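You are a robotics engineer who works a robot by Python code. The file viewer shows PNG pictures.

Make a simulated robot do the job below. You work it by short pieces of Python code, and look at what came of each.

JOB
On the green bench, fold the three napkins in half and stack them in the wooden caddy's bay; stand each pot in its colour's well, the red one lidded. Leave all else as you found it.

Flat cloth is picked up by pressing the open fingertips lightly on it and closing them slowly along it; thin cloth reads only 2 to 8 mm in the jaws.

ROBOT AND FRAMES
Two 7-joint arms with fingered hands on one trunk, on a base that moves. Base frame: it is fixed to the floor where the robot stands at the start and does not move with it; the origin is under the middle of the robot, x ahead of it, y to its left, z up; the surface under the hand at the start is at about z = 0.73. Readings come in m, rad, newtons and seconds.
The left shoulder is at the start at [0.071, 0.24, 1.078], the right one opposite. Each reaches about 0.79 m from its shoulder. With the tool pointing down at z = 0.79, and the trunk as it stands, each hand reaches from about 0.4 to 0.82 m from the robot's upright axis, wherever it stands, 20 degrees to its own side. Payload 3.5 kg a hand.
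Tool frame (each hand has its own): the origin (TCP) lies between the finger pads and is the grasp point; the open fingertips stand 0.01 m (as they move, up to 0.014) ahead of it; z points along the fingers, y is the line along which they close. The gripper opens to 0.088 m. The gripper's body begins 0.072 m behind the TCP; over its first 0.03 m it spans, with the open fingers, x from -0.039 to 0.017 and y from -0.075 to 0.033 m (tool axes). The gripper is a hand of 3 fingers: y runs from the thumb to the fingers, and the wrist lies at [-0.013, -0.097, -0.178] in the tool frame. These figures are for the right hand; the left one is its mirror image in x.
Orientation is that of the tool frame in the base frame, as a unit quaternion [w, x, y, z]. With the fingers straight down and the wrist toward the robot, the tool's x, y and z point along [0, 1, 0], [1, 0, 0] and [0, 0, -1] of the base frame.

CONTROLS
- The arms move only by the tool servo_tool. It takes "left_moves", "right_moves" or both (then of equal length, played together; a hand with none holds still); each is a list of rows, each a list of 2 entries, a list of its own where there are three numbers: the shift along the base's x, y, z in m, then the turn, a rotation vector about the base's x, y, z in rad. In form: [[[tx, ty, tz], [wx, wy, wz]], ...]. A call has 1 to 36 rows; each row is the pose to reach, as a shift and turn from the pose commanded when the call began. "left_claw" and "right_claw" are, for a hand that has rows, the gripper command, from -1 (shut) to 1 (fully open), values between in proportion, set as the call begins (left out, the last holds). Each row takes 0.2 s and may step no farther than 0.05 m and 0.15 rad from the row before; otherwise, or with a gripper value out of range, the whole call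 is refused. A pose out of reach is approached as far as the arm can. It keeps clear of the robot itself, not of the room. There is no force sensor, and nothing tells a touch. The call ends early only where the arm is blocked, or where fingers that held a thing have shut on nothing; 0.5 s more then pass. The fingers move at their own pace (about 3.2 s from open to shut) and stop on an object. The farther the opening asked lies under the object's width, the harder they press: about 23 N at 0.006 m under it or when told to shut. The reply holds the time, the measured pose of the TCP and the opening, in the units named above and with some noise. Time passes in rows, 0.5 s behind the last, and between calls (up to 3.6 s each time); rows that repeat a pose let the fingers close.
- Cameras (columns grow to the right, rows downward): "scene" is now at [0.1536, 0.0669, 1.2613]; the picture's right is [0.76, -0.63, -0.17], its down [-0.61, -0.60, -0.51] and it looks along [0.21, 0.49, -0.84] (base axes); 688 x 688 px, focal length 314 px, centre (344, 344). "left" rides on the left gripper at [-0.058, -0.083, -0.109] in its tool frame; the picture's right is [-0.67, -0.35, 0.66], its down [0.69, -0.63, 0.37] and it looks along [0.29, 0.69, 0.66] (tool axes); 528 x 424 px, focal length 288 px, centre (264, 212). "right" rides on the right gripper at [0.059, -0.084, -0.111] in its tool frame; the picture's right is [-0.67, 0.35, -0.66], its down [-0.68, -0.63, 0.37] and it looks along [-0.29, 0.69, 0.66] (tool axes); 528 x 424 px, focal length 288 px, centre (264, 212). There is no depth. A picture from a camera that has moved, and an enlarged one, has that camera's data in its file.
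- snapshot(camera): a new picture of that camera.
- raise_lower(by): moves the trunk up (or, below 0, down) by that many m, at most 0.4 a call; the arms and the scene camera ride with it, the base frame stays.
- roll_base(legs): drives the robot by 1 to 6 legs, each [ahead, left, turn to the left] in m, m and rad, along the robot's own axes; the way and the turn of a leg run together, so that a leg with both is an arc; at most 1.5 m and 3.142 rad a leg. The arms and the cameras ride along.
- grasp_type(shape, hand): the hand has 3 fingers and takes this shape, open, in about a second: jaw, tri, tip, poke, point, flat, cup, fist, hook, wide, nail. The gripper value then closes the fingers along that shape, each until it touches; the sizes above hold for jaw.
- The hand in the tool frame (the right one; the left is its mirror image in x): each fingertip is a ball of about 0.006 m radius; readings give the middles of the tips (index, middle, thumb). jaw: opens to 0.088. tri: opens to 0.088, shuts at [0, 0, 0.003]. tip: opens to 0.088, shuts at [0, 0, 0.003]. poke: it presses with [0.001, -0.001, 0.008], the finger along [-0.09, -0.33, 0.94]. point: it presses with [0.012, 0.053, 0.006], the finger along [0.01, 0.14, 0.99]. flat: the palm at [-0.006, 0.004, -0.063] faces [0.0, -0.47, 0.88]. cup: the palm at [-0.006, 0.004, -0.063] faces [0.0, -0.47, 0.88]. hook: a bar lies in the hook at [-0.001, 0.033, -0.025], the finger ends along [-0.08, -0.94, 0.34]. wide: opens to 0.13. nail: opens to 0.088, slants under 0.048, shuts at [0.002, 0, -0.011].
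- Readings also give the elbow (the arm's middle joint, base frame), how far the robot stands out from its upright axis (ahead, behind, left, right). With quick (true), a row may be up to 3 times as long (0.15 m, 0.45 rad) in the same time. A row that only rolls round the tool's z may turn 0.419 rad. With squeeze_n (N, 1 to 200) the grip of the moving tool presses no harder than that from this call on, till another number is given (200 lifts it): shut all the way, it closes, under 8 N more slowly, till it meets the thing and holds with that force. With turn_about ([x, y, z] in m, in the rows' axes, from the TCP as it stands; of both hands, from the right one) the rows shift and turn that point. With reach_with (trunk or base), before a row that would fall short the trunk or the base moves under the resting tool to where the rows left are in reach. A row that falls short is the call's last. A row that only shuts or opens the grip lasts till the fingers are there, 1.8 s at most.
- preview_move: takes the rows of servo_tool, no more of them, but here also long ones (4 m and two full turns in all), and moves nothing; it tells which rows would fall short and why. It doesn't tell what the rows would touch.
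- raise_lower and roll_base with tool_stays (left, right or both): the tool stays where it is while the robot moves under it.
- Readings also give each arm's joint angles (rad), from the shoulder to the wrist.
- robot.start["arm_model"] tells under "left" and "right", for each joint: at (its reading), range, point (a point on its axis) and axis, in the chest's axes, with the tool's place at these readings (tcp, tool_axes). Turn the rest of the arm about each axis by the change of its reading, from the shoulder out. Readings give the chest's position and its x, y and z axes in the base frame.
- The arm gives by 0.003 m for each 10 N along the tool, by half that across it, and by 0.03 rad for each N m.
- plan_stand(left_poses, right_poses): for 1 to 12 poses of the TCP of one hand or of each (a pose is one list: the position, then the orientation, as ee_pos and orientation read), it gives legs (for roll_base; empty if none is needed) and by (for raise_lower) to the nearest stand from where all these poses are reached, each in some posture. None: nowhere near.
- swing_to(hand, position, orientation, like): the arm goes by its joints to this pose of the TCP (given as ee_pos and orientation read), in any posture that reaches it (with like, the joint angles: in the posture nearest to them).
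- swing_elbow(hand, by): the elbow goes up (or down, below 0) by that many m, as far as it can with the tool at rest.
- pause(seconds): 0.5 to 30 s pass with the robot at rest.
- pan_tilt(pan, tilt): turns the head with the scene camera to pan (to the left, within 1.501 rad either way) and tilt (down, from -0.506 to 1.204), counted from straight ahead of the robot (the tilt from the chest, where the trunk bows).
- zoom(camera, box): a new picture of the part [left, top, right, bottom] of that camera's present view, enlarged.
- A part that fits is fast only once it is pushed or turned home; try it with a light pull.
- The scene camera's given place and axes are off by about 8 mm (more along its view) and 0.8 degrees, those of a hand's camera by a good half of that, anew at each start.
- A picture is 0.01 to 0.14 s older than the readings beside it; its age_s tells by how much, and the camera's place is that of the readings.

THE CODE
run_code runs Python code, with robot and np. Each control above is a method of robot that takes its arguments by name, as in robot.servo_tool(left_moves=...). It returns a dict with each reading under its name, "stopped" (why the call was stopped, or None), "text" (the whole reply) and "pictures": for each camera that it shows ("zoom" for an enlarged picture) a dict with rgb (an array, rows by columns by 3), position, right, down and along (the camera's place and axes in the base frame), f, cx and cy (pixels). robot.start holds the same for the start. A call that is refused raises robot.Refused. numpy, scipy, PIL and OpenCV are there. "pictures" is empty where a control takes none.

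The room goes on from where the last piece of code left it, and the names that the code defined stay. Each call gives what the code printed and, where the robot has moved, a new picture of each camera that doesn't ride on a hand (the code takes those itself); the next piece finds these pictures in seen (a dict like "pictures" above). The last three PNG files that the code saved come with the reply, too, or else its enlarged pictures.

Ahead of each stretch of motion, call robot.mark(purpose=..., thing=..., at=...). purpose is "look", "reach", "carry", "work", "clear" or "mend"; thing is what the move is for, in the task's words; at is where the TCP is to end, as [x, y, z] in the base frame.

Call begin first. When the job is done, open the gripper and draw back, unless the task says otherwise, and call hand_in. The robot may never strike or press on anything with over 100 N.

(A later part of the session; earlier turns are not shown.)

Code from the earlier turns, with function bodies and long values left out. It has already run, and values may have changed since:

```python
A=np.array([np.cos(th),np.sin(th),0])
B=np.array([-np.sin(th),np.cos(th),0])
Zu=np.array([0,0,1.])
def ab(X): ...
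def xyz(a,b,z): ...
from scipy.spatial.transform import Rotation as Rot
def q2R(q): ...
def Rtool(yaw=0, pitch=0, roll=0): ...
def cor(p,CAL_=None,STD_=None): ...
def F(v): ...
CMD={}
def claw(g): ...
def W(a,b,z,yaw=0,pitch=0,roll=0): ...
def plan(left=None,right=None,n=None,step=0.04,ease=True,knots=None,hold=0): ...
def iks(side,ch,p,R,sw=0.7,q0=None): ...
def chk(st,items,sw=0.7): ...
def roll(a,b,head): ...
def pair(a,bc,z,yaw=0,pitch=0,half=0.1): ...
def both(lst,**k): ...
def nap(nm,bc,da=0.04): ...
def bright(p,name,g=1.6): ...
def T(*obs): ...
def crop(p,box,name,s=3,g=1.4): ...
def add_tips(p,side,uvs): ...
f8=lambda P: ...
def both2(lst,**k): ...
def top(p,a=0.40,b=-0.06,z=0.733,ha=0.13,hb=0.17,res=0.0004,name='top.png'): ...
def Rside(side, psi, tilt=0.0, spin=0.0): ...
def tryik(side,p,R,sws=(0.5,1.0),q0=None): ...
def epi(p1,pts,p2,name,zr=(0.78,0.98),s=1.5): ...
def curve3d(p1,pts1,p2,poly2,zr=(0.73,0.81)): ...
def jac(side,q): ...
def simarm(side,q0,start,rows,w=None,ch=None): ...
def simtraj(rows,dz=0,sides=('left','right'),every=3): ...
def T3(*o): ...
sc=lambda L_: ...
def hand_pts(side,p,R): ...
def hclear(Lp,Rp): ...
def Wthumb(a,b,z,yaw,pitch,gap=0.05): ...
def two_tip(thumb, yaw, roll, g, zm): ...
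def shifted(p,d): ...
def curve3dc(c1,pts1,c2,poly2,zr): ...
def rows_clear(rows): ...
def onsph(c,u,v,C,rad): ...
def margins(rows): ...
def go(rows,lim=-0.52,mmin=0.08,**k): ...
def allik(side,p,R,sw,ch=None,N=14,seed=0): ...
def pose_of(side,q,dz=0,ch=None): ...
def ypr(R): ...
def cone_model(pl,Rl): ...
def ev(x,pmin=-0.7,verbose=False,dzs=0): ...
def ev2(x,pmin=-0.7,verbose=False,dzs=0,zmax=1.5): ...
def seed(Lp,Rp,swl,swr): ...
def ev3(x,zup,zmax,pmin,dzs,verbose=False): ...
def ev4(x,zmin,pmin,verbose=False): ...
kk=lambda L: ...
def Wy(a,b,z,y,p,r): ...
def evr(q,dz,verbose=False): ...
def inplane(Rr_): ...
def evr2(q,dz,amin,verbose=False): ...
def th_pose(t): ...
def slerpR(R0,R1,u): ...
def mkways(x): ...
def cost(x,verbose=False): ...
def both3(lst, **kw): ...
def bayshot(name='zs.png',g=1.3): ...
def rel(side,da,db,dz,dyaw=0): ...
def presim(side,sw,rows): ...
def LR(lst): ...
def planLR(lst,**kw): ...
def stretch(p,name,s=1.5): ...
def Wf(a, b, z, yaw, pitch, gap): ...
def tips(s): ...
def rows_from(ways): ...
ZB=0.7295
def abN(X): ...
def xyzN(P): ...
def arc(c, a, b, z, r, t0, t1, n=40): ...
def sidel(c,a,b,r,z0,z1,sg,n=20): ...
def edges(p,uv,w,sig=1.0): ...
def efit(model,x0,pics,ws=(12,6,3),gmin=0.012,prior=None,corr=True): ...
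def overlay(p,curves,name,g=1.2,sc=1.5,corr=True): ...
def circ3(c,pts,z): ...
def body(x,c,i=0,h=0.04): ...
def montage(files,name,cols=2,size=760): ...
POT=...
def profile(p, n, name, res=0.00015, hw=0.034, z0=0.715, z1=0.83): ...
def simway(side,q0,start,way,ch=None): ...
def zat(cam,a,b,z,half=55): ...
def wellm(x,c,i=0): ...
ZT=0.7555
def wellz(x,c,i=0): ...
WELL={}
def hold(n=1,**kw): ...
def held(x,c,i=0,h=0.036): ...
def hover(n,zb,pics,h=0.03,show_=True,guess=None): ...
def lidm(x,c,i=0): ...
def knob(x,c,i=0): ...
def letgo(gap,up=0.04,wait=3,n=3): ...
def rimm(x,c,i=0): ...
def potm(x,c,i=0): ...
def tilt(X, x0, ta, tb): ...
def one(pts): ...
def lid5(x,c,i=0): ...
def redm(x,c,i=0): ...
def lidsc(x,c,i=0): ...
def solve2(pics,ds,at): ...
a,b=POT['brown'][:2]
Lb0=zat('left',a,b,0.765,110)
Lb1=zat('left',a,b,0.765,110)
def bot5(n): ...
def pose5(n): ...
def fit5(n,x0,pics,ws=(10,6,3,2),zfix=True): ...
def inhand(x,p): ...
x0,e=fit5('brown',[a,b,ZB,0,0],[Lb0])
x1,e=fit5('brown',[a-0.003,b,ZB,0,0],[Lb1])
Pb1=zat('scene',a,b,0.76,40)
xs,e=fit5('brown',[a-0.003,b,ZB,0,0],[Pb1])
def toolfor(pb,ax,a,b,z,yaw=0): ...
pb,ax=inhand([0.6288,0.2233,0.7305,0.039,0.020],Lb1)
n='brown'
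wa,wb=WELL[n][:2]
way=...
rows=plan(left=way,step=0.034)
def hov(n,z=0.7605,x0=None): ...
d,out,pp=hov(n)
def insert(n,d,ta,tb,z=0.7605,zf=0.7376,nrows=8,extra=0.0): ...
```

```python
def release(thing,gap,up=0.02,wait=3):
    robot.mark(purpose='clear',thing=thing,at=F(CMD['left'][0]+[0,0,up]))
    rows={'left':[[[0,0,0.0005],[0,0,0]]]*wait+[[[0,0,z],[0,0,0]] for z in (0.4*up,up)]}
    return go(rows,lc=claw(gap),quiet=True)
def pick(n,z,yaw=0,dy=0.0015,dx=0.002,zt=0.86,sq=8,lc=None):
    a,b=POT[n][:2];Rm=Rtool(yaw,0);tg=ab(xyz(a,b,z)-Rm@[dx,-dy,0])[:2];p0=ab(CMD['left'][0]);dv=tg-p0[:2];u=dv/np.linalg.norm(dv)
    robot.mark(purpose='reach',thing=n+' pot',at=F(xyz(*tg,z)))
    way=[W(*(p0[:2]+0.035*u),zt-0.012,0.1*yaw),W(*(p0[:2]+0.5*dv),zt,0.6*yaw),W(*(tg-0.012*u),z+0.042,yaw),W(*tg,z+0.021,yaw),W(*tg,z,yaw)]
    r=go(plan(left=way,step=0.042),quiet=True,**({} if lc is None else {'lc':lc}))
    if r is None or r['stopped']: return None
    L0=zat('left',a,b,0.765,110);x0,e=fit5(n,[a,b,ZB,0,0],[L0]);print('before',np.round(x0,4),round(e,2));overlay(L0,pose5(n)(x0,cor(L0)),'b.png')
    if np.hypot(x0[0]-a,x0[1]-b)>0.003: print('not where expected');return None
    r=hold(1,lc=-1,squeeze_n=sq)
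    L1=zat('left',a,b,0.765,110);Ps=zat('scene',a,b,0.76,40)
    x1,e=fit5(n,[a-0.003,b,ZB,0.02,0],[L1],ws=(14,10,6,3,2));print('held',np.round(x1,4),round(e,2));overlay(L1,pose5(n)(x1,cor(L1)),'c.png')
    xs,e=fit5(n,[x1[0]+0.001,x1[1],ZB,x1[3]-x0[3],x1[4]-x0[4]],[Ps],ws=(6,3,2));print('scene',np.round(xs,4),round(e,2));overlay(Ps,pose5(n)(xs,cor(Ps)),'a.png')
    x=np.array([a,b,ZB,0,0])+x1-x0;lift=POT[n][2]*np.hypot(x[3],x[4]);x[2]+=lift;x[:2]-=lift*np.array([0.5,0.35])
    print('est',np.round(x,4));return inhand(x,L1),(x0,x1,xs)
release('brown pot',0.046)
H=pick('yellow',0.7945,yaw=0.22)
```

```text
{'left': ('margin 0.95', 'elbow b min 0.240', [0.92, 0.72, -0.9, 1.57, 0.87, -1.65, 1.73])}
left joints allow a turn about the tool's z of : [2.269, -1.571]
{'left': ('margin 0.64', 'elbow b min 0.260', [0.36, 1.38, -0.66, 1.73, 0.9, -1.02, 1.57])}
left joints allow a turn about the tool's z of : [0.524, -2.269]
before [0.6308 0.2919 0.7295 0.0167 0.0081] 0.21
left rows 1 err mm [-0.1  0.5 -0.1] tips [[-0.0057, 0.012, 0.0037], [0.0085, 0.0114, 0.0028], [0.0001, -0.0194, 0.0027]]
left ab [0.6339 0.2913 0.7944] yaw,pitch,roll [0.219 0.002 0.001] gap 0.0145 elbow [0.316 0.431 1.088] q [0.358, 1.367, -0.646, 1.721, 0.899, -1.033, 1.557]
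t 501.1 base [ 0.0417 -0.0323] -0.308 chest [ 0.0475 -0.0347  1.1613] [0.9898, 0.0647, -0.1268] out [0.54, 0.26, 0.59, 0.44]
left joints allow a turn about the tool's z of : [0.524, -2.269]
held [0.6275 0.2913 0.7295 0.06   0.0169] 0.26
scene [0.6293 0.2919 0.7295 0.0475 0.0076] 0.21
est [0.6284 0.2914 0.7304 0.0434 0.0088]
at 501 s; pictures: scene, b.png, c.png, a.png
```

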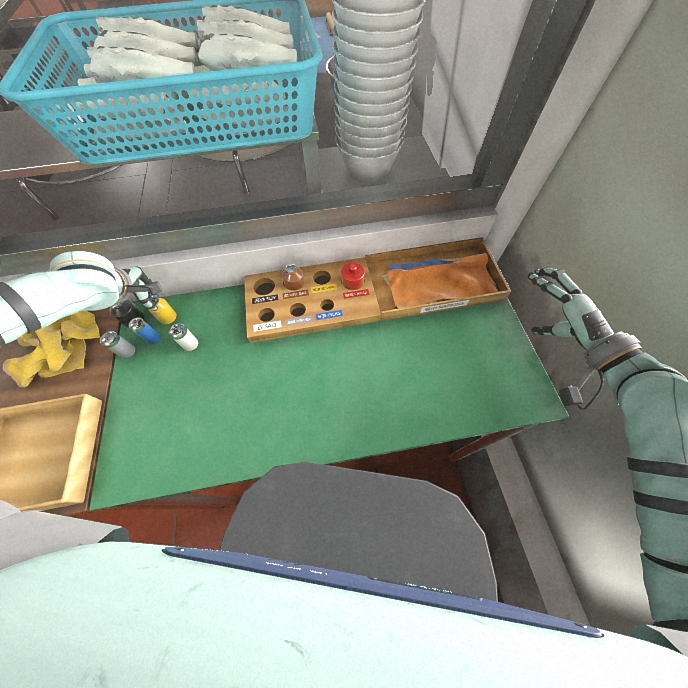

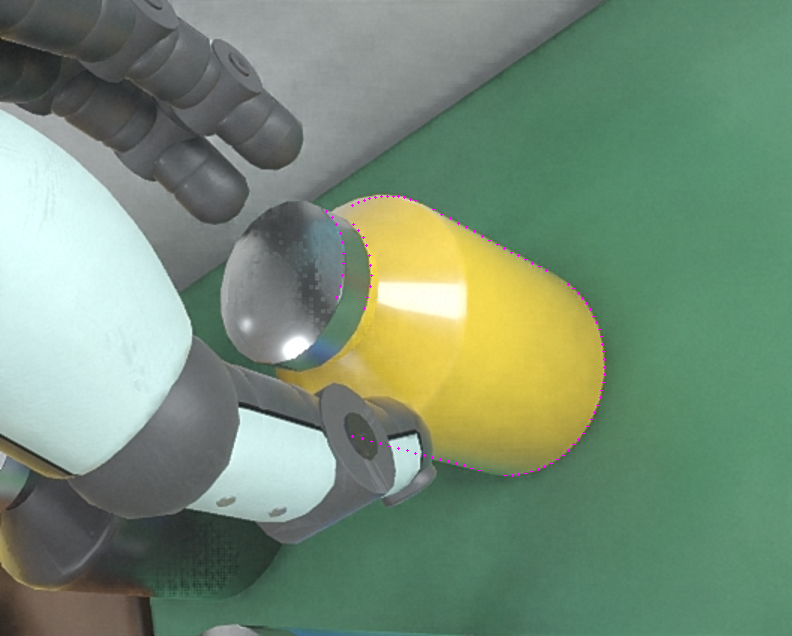

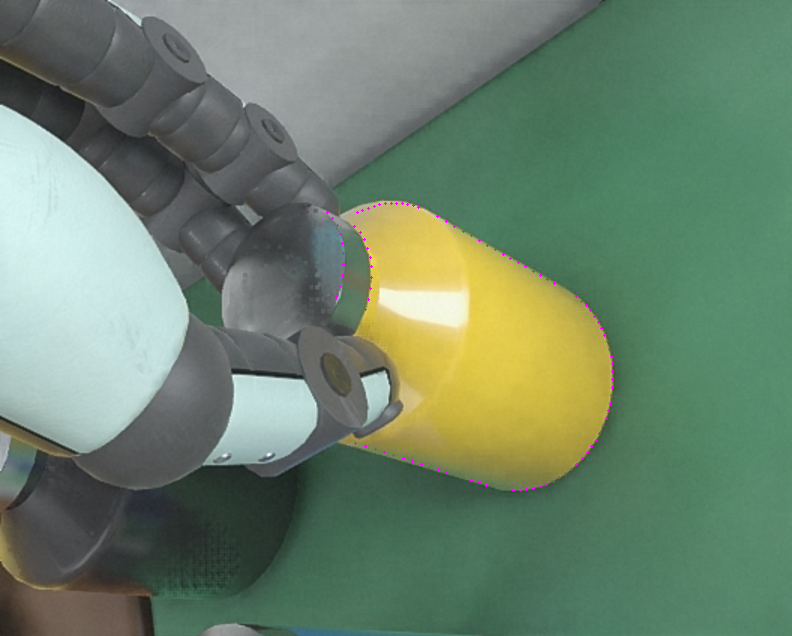

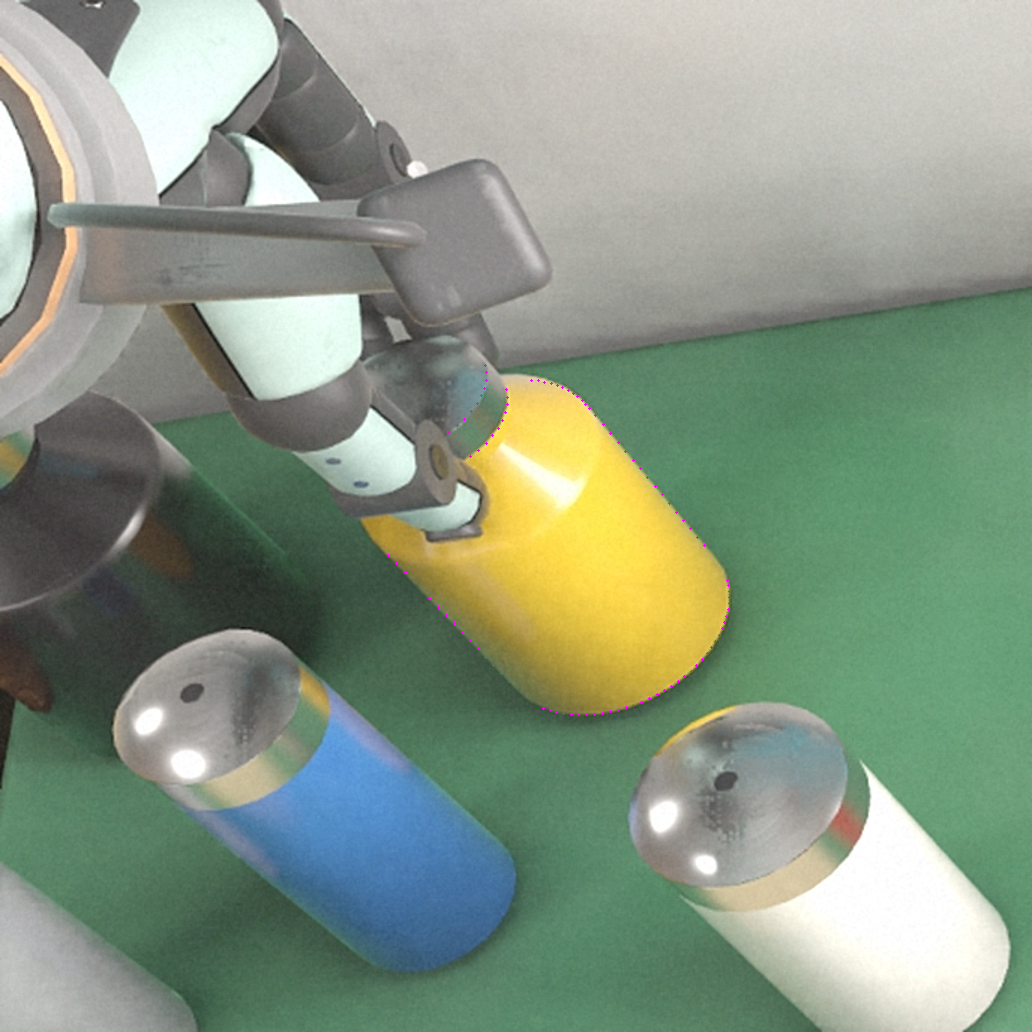

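```python
n='yellow';pb,ax=H[0];wa,wb=WELL[n][:2]
robot.mark(purpose='carry',thing='yellow pot',at=F(toolfor(pb,ax,wa,wb,0.7376)[0]))
way=[rel('left',0,-0.003,0.025),toolfor(pb,ax,0.636,0.23,0.795,0.17),toolfor(pb,ax,0.648,0.09,0.827,0.07),toolfor(pb,ax,0.659,-0.025,0.828),toolfor(pb,ax,wa,wb+0.006,0.806),toolfor(pb,ax,wa,wb+0.001,0.782),toolfor(pb,ax,wa,wb+0.001,0.7605)]
rows=plan(left=way,step=0.038);r=go(rows)
d,out,pp=hov(n)
```

```text
{'left': ('margin 0.59', 'elbow b min 0.194', [1.02, 0.58, -0.94, 1.42, 0.86, -1.6, 1.77])}
left rows 16 err mm [-0.1 -1.  -0.4] tips [[-0.0057, 0.012, 0.0037], [0.0085, 0.0114, 0.0028], [0.0001, -0.0194, 0.0027]]
left ab [ 0.6651 -0.0781  0.8243] yaw,pitch,roll [ 0.002  0.042 -0.001] gap 0.0154 elbow [0.436 0.196 1.016] q [1.021, 0.586, -0.948, 1.429, 0.866, -1.609, 1.78]
t 504.9 base [ 0.0417 -0.0323] -0.308 chest [ 0.0485 -0.0364  1.1601] [0.9895, 0.0648, -0.129] out [0.65, 0.26, 0.41, 0.44]
left joints allow a turn about the tool's z of : [2.094, -1.396]
left pot [ 0.6623 -0.0799  0.7605  0.0069  0.0514] 0.26 well [ 0.6617 -0.0767] 0.06 well-pot mm [-0.55  3.26]
scene pot [ 0.664  -0.0804  0.7605 -0.013   0.0428] 0.2 well [ 0.6626 -0.0767] 0.05 well-pot mm [-1.4   3.72]
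joint [-0.67  3.57  0.45]
at 505 s; pictures: scene, c.png, a.png
```

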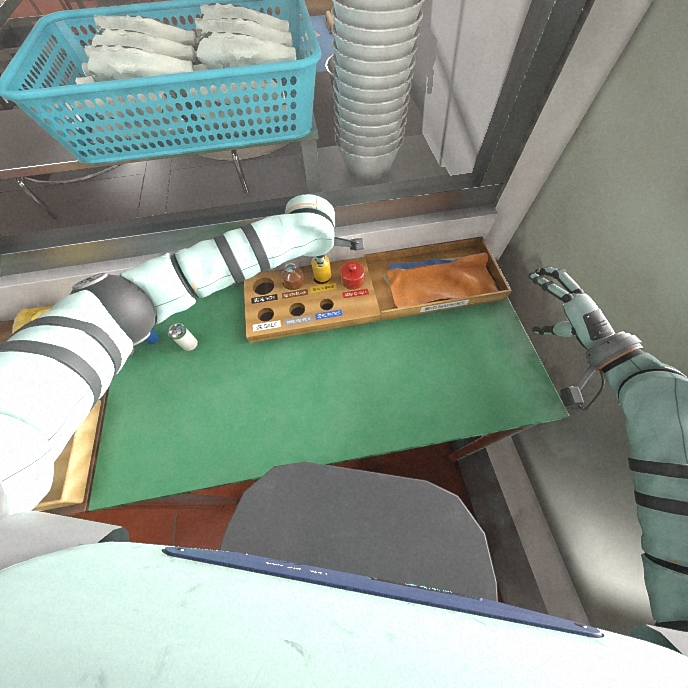

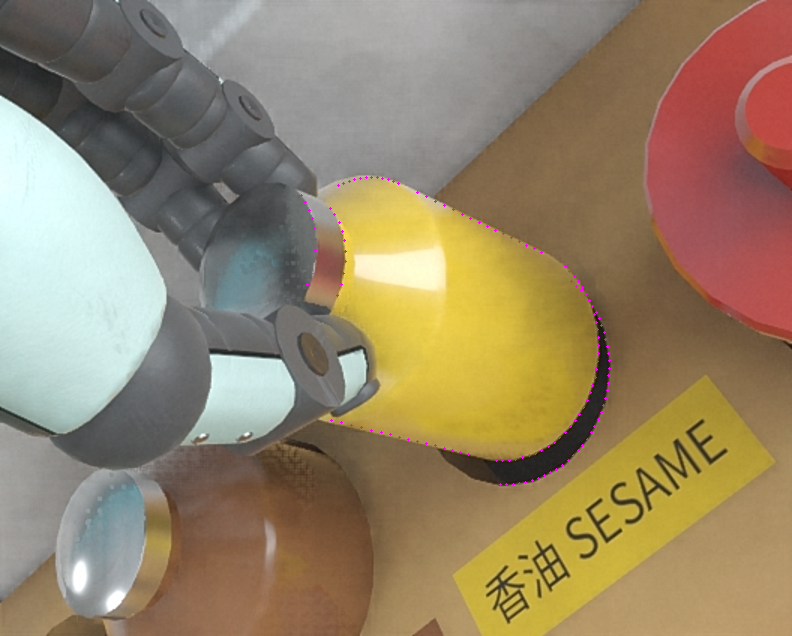

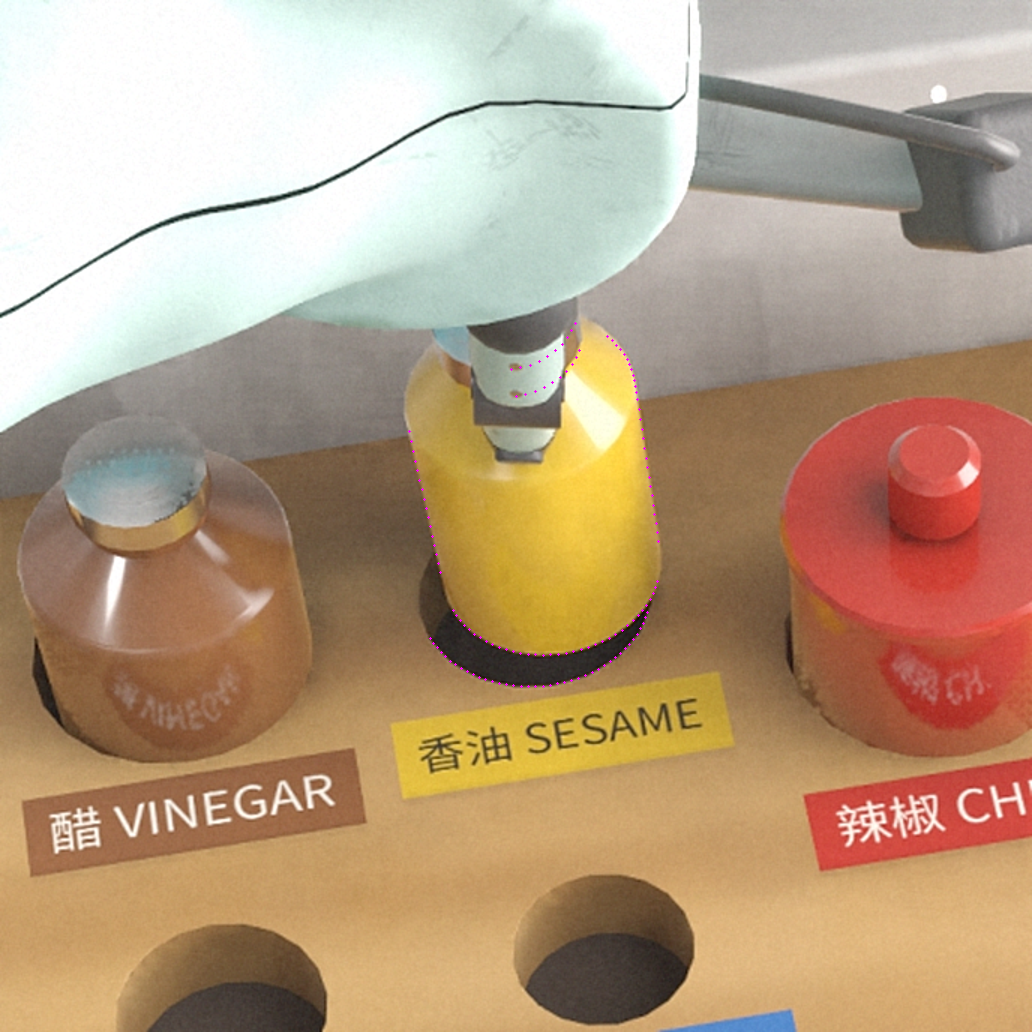

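```python
d[1]-=0.0002
r,Li,Pi=insert('yellow',d,-0.012,0.045)
```

```text
{'left': ('margin 0.95', 'elbow b min 0.183', [1.02, 0.55, -0.98, 1.35, 0.84, -1.58, 1.76])}
left rows 8 err mm [-1.  -1.2  0.8] tips [[-0.0041, 0.0119, 0.0042], [0.0099, 0.0113, 0.0033], [0.0001, -0.0194, 0.0027]]
left ab [ 0.6642 -0.0777  0.8022] yaw,pitch,roll [0.001 0.039 0.046] gap 0.0139 elbow [0.433 0.184 1.009] q [1.018, 0.545, -0.977, 1.356, 0.826, -1.588, 1.763]
t 507.0 base [ 0.0417 -0.0323] -0.308 chest [ 0.0473 -0.0365  1.1601] [0.9896, 0.0649, -0.128] out [0.65, 0.26, 0.4, 0.44]
left joints allow a turn about the tool's z of : [1.92, -1.222]
at 507 s; pictures: scene, c.png, a.png
```

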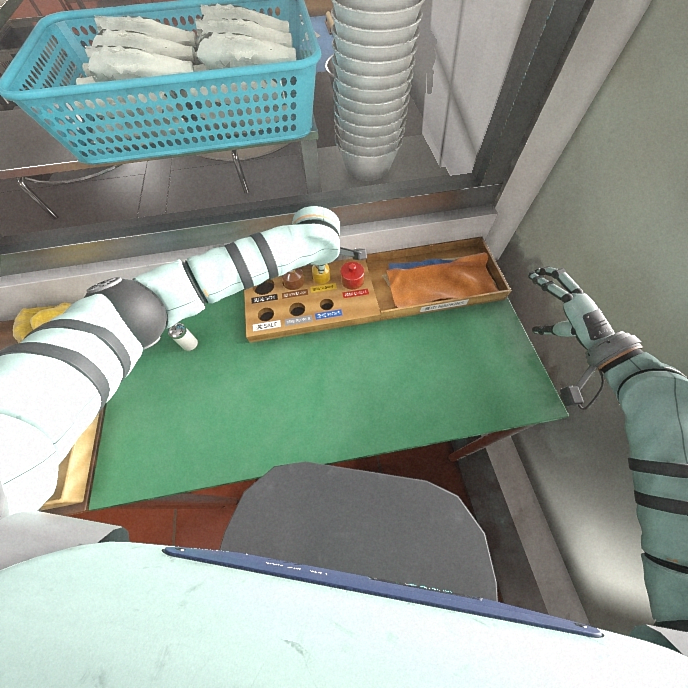

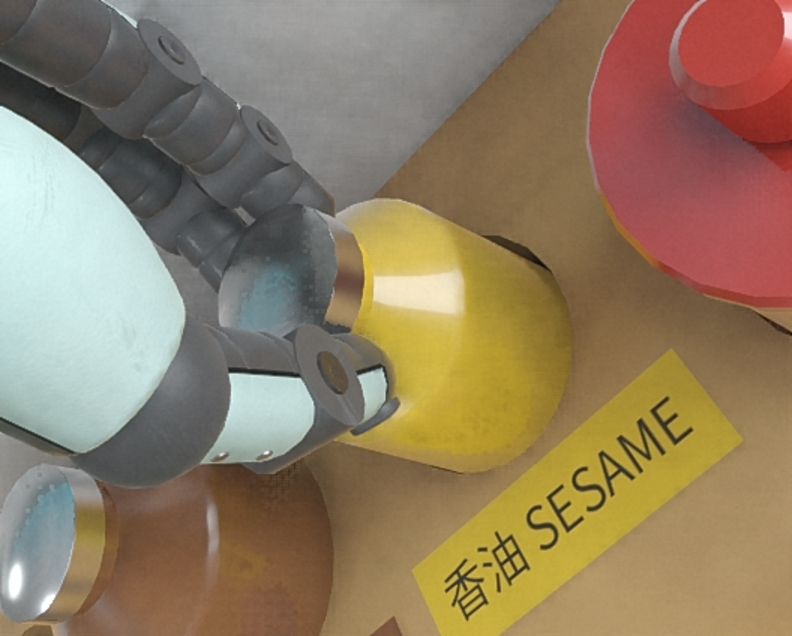

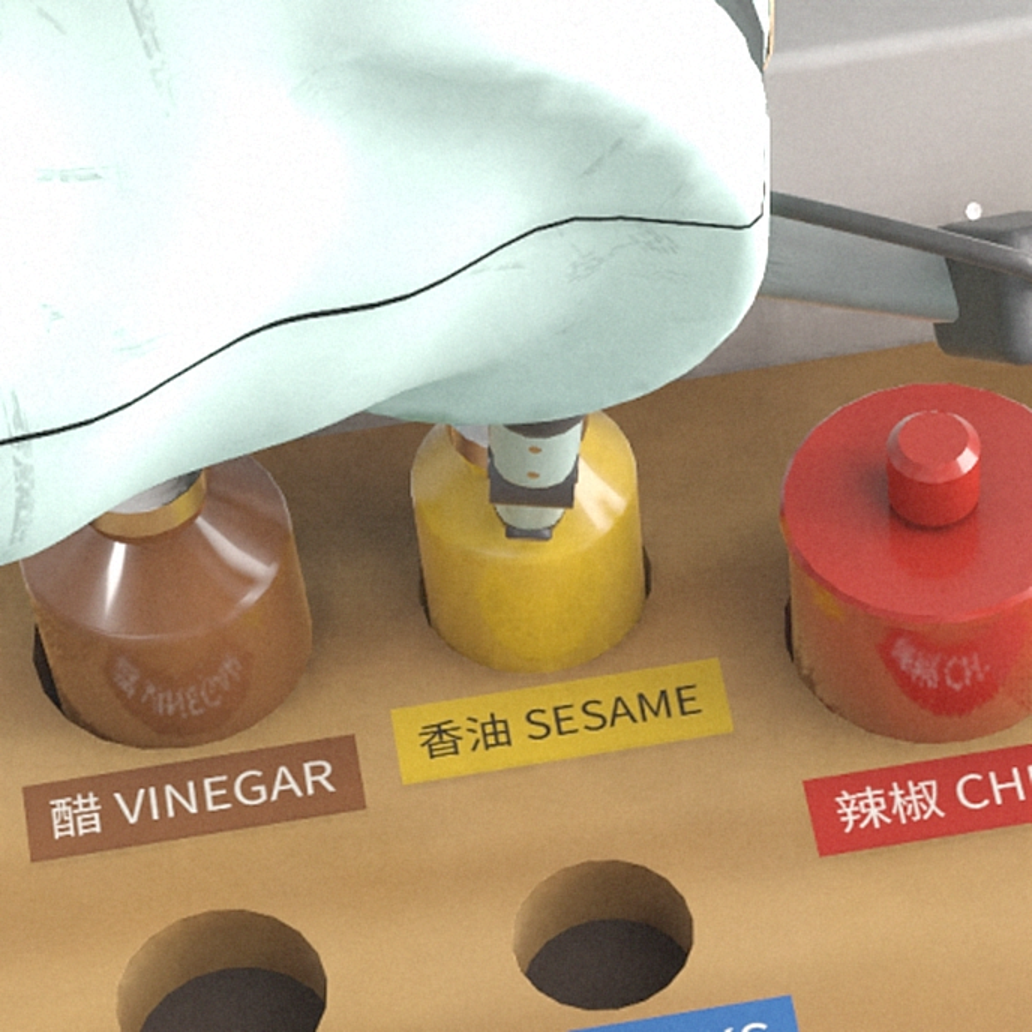

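```python
POT['black'][:2]=[0.638,0.3705]
release('yellow pot',0.046,0.022)
H=pick('black',0.7945,yaw=0.3,zt=0.865)
```

```text
{'left': ('margin 0.95', 'elbow b min 0.183', [1.04, 0.57, -0.95, 1.4, 0.89, -1.65, 1.76])}
left joints allow a turn about the tool's z of : [1.92, -1.222]
{'left': ('margin 0.66', 'elbow b min 0.199', [0.26, 1.44, -0.59, 1.59, 0.98, -0.86, 1.43])}
left joints allow a turn about the tool's z of : [0.349, -1.571]
before [0.6366 0.3698 0.7295 0.0157 0.0097] 0.31
left rows 1 err mm [ 0.1  0.4 -0.1] tips [[-0.0054, 0.0119, 0.0027], [0.0094, 0.0126, 0.003], [0.0002, -0.0192, 0.002]]
left ab [0.6401 0.3694 0.7944] yaw,pitch,roll [ 0.298 -0.002 -0.001] gap 0.0194 elbow [0.303 0.443 1.106] q [0.272, 1.447, -0.604, 1.573, 0.977, -0.85, 1.421]
t 515.6 base [ 0.0417 -0.0323] -0.308 chest [ 0.0476 -0.0349  1.16  ] [0.9897, 0.0647, -0.128] out [0.54, 0.26, 0.61, 0.44]
left joints allow a turn about the tool's z of : [0.349, -1.571]
held [0.6351 0.3671 0.7295 0.0405 0.0544] 0.35
scene [0.6366 0.368  0.7295 0.0306 0.0514] 0.37
est [0.636  0.3674 0.7307 0.0248 0.0447]
at 516 s; pictures: scene, b.png, c.png, a.png
```

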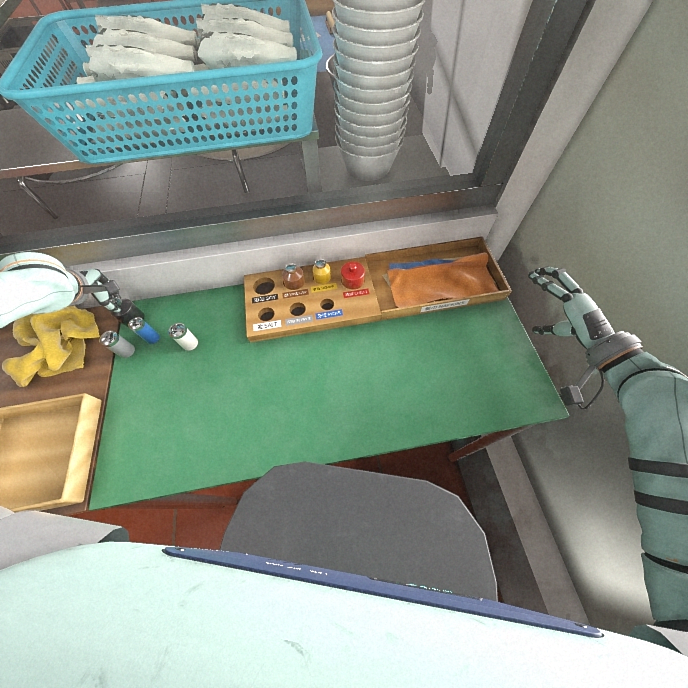

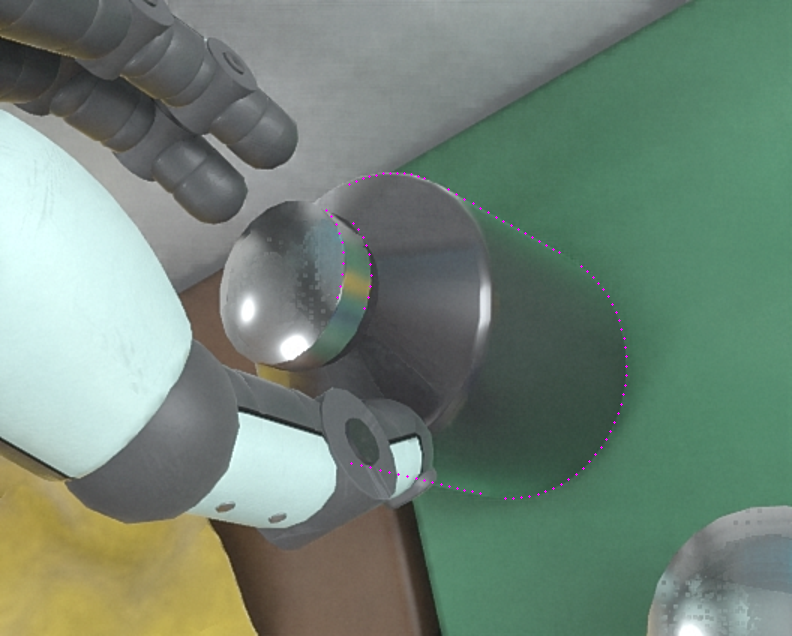

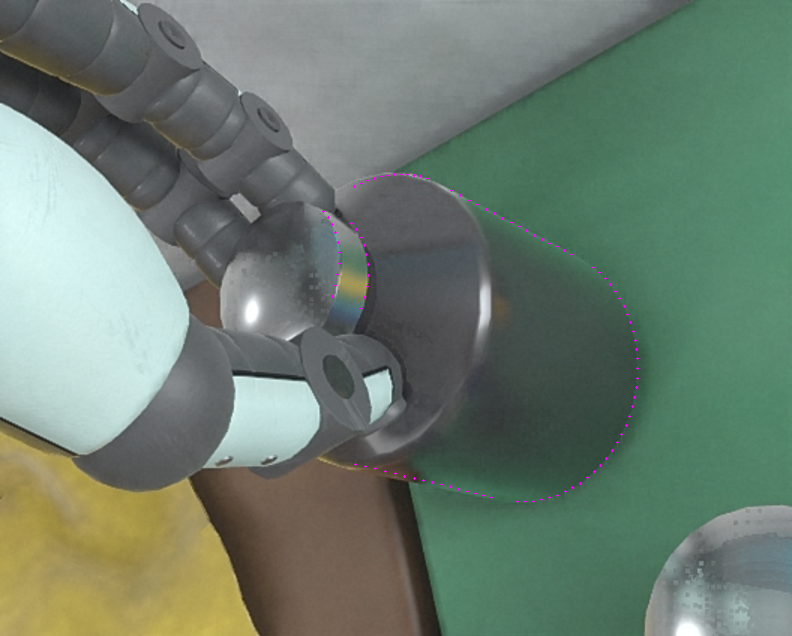

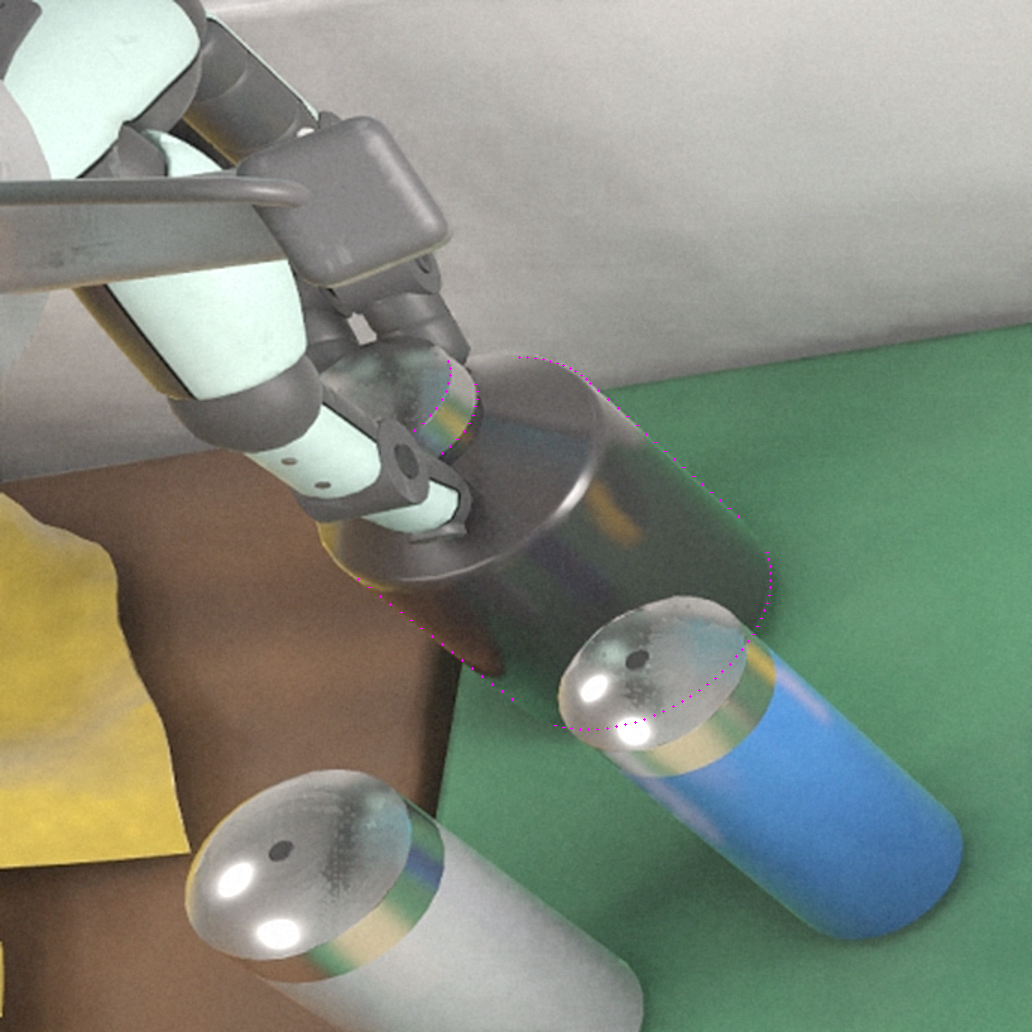

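```python
n='black';pb,ax=H[0];wa,wb=WELL[n][:2]
robot.mark(purpose='carry',thing='black pot',at=F(toolfor(pb,ax,wa,wb,0.7376)[0]))
way=[rel('left',0.002,-0.002,0.025),toolfor(pb,ax,0.645,0.31,0.785,0.24),toolfor(pb,ax,0.654,0.17,0.793,0.1),toolfor(pb,ax,wa,wb+0.013,0.779,0.01),toolfor(pb,ax,wa,wb+0.002,0.7605)]
rows=plan(left=way,step=0.036);r=go(rows)
d,out,pp=hov(n)
```

```text
{'left': ('margin 0.68', 'elbow b min 0.309', [0.79, 0.91, -0.8, 1.7, 0.9, -1.53, 1.63])}
left rows 13 err mm [-0.6 -0.7 -0.3] tips [[-0.0054, 0.0119, 0.0027], [0.0085, 0.0115, 0.0032], [0.0003, -0.0186, 0.0021]]
left ab [0.6609 0.06   0.824 ] yaw,pitch,roll [-0.006  0.032  0.034] gap 0.0167 elbow [0.402 0.309 1.02 ] q [0.778, 0.906, -0.794, 1.696, 0.899, -1.529, 1.623]
t 518.7 base [ 0.0417 -0.0323] -0.308 chest [ 0.0481 -0.0356  1.1611] [0.9897, 0.0647, -0.1277] out [0.61, 0.26, 0.51, 0.44]
left joints allow a turn about the tool's z of : [2.443, -1.92]
left pot [ 0.6584  0.0582  0.7605 -0.0004  0.0577] 0.24 well [0.6587 0.0602] 0.24 well-pot mm [0.39 2.08]
scene pot [0.658  0.0561 0.7605 0.0092 0.0789] 0.32 well [0.6592 0.0602] 0.19 well-pot mm [1.22 4.06]
joint [0.89 3.11 0.13]
at 519 s; pictures: scene, c.png, a.png
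```

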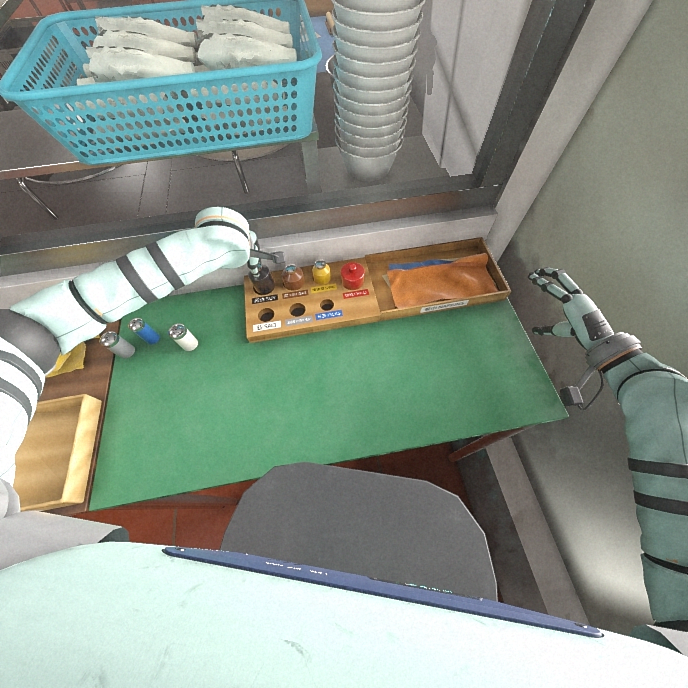

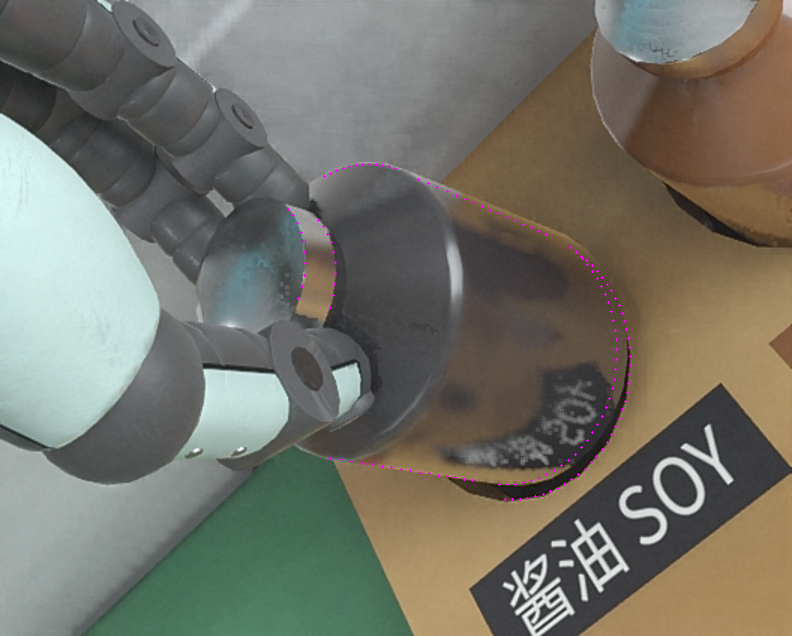

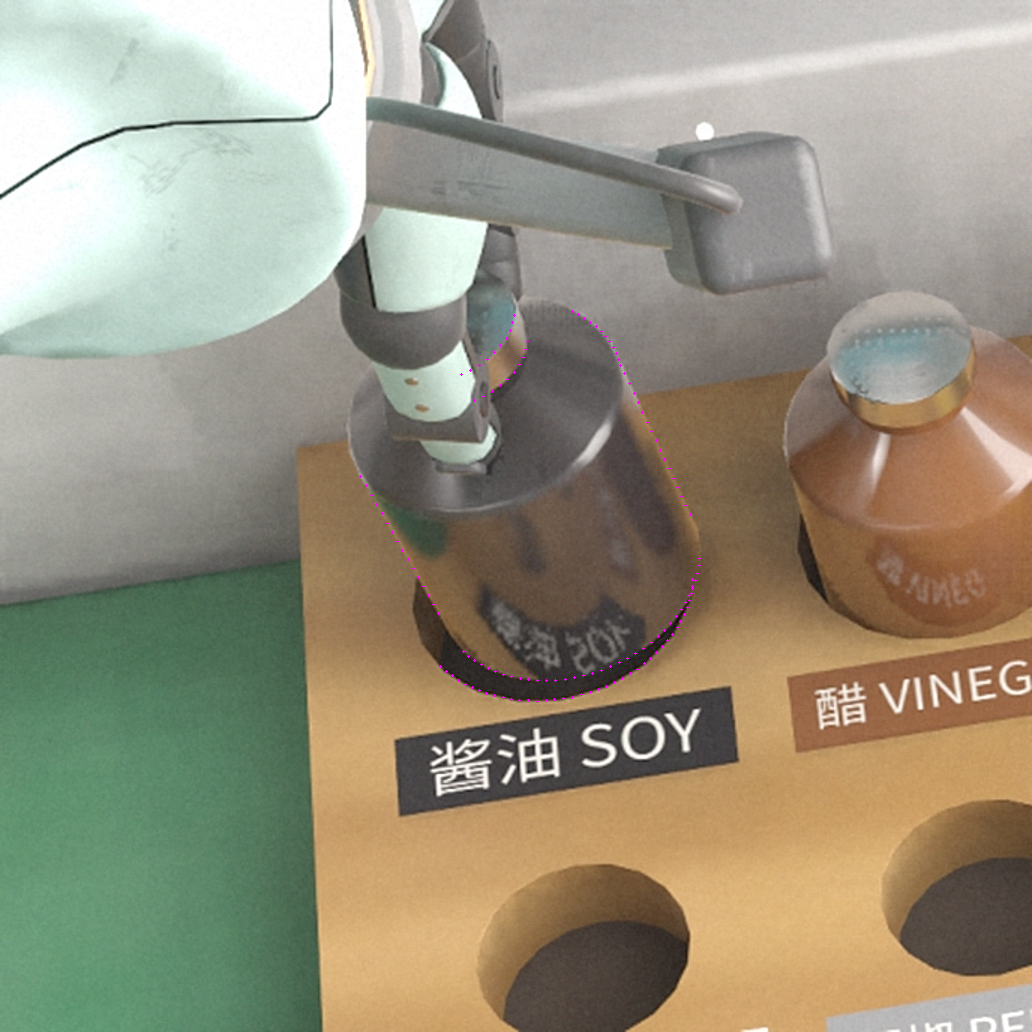

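```python
d,out,pp=hov(n,x0=[0.657,0.0562,0.7605,0.022,0.083])
```

```text
left pot [0.657  0.0562 0.7605 0.0184 0.0865] 0.26 well [0.6587 0.0602] 0.26 well-pot mm [1.72 4.08]
scene pot [0.6579 0.0559 0.7605 0.014  0.08  ] 0.27 well [0.6592 0.0602] 0.23 well-pot mm [1.34 4.23]
joint [1.64 4.2  0.16]
at 519 s; pictures: c.png, a.png
```

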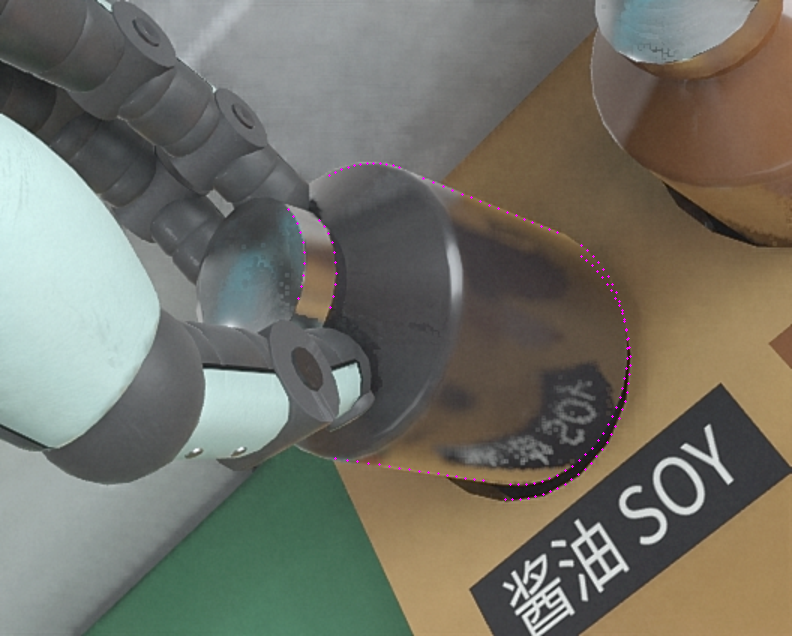

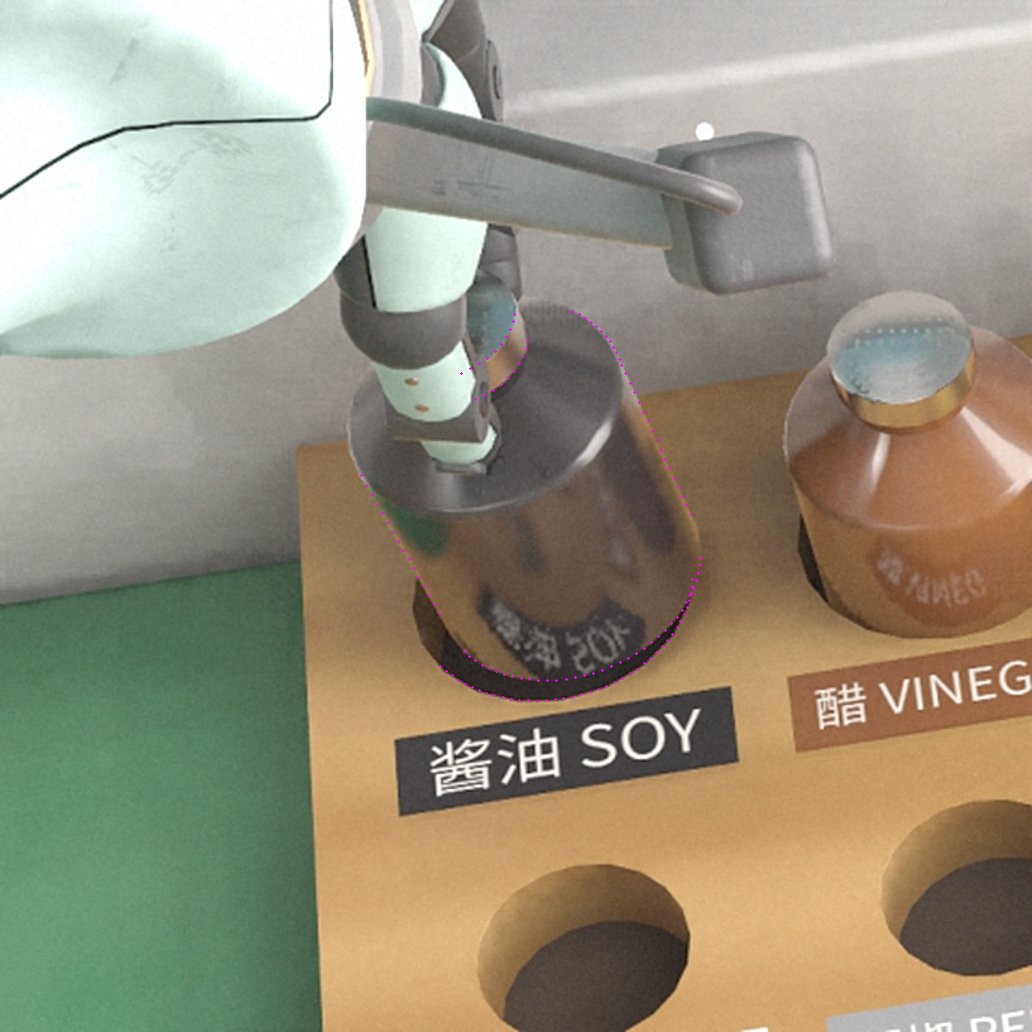

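```python
d[1]+=0.0002
r,Li,Pi=insert('black',d,0.008,0.08,nrows=9)
```

```text
{'left': ('margin 0.82', 'elbow b min 0.294', [0.79, 0.85, -0.85, 1.63, 0.83, -1.56, 1.63])}
left rows 9 err mm [-1.4 -0.3  1.5] tips [[-0.0054, 0.0119, 0.0027], [0.0105, 0.01, 0.0025], [-0.001, -0.0198, 0.0019]]
left ab [0.6612 0.0596 0.8029] yaw,pitch,roll [-0.006  0.047  0.115] gap 0.0185 elbow [0.405 0.296 1.013] q [0.796, 0.859, -0.859, 1.637, 0.827, -1.55, 1.639]
t 520.9 base [ 0.0417 -0.0323] -0.308 chest [ 0.0465 -0.0359  1.161 ] [0.9898, 0.0649, -0.1265] out [0.61, 0.26, 0.5, 0.44]
left joints allow a turn about the tool's z of : [2.269, -1.745]
at 521 s; pictures: scene, c.png, a.png
```

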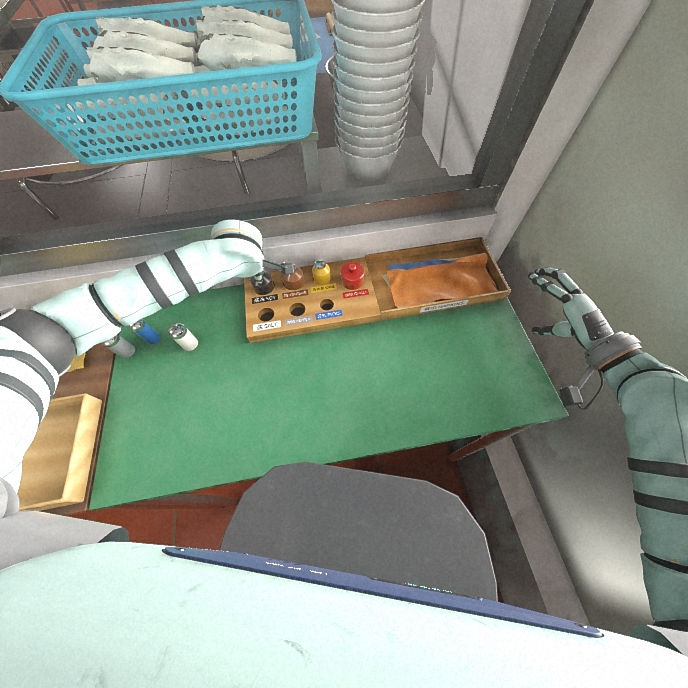

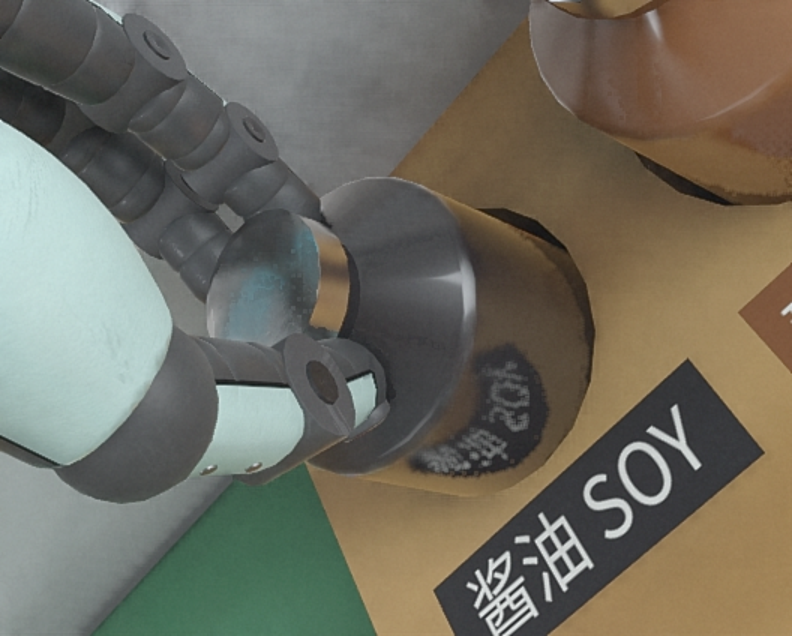

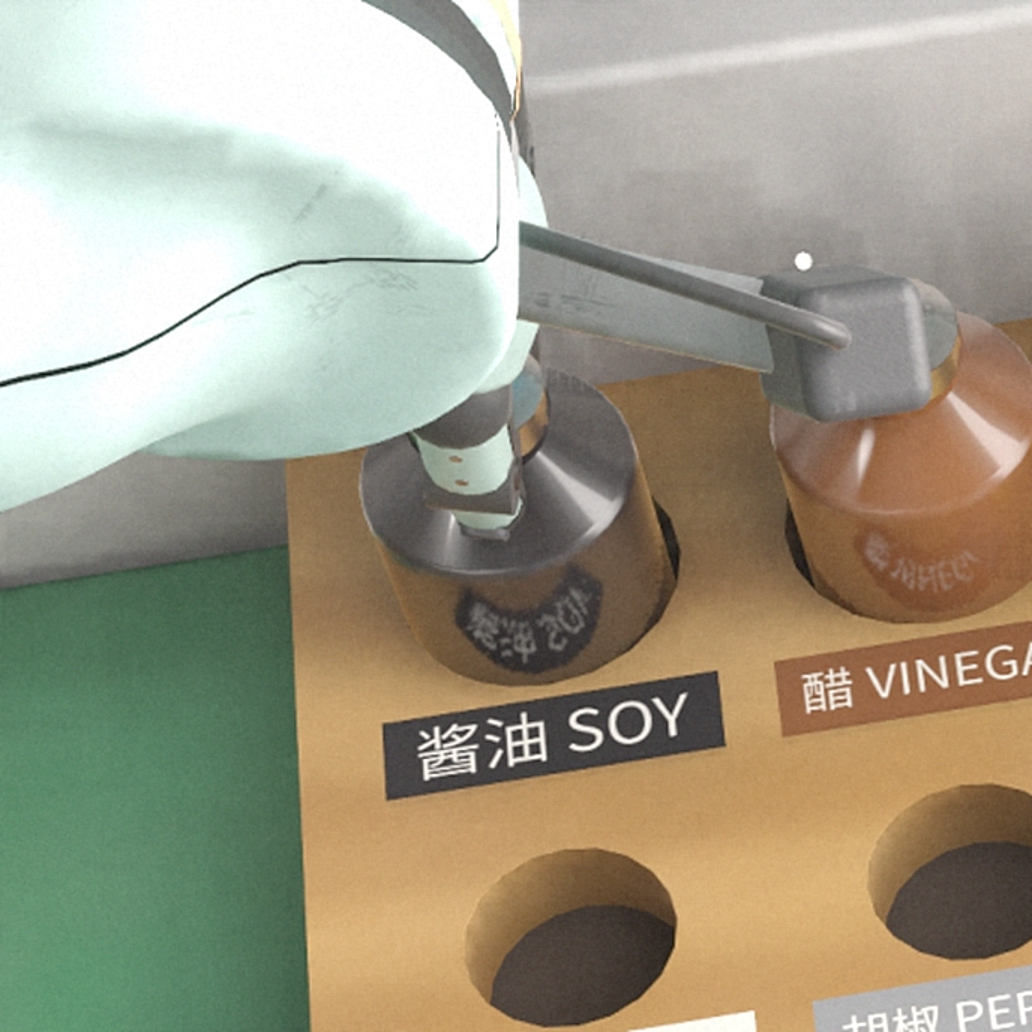

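```python
POT['blue'][:2]=[0.5762,0.3184];POT['grey'][:2]=[0.5523,0.3717];POT['white'][:2]=[0.5477,0.2342]
release('black pot',0.05,0.022)
H=pick('blue',0.787,yaw=0.25,zt=0.855)
def rewell(ns):
    WA=zat('scene',0.62,-0.01,0.77,62)
    for n in ns:
        x_,e=efit(wellz,[*WELL[n],0.7376],[WA],ws=(6,3,2));print(n,np.round(x_,4),'moved mm',np.round((x_[:2]-WELL[n][:2])*1000,2),round(e,2));WELL[n]=x_[:3]
    return WA
WA2=rewell(['white','grey','blue']);bright(WA2,'b.png',1.2)
```

```text
{'left': ('margin 0.84', 'elbow b min 0.294', [0.82, 0.88, -0.83, 1.68, 0.9, -1.61, 1.65])}
left joints allow a turn about the tool's z of : [2.443, -1.745]
{'left': ('margin 0.52', 'elbow b min 0.315', [0.12, 1.49, -0.57, 1.89, 0.79, -0.98, 1.73])}
left joints allow a turn about the tool's z of : [0.524, -1.222]
before [0.575  0.3179 0.7295 0.0135 0.0154] 0.01
left rows 1 err mm [-0.1  0.7  0.2] tips [[-0.0047, 0.0153, 0.004], [0.0091, 0.0145, 0.0032], [0.0, -0.0214, 0.0035]]
left ab [0.578  0.3176 0.7872] yaw,pitch,roll [ 0.249 -0.001  0.002] gap 0.0209 elbow [0.282 0.454 1.114] q [0.12, 1.48, -0.567, 1.878, 0.777, -0.974, 1.726]
t 528.5 base [ 0.0417 -0.0323] -0.308 chest [ 0.0471 -0.0346  1.1617] [0.9899, 0.0647, -0.1261] out [0.54, 0.26, 0.6, 0.44]
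left joints allow a turn about the tool's z of : [0.524, -1.222]
held [0.5743 0.3185 0.7295 0.0186 0.01  ] 0.06
scene [0.5756 0.319  0.7295 0.0107 0.0043] 0.23
est [ 0.5754  0.319   0.7296  0.005  -0.0055]
white [0.5792 0.0582 0.0183 0.7377] moved mm [0.02 0.01] 0.01
grey [ 0.581  -0.0117  0.0182  0.7376] moved mm [0.04 0.01] 0.01
blue [ 0.5826 -0.0788  0.0158  0.7377] moved mm [ 0.02 -0.03] 0.01
at 529 s; pictures: scene, c.png, a.png, b.png
```

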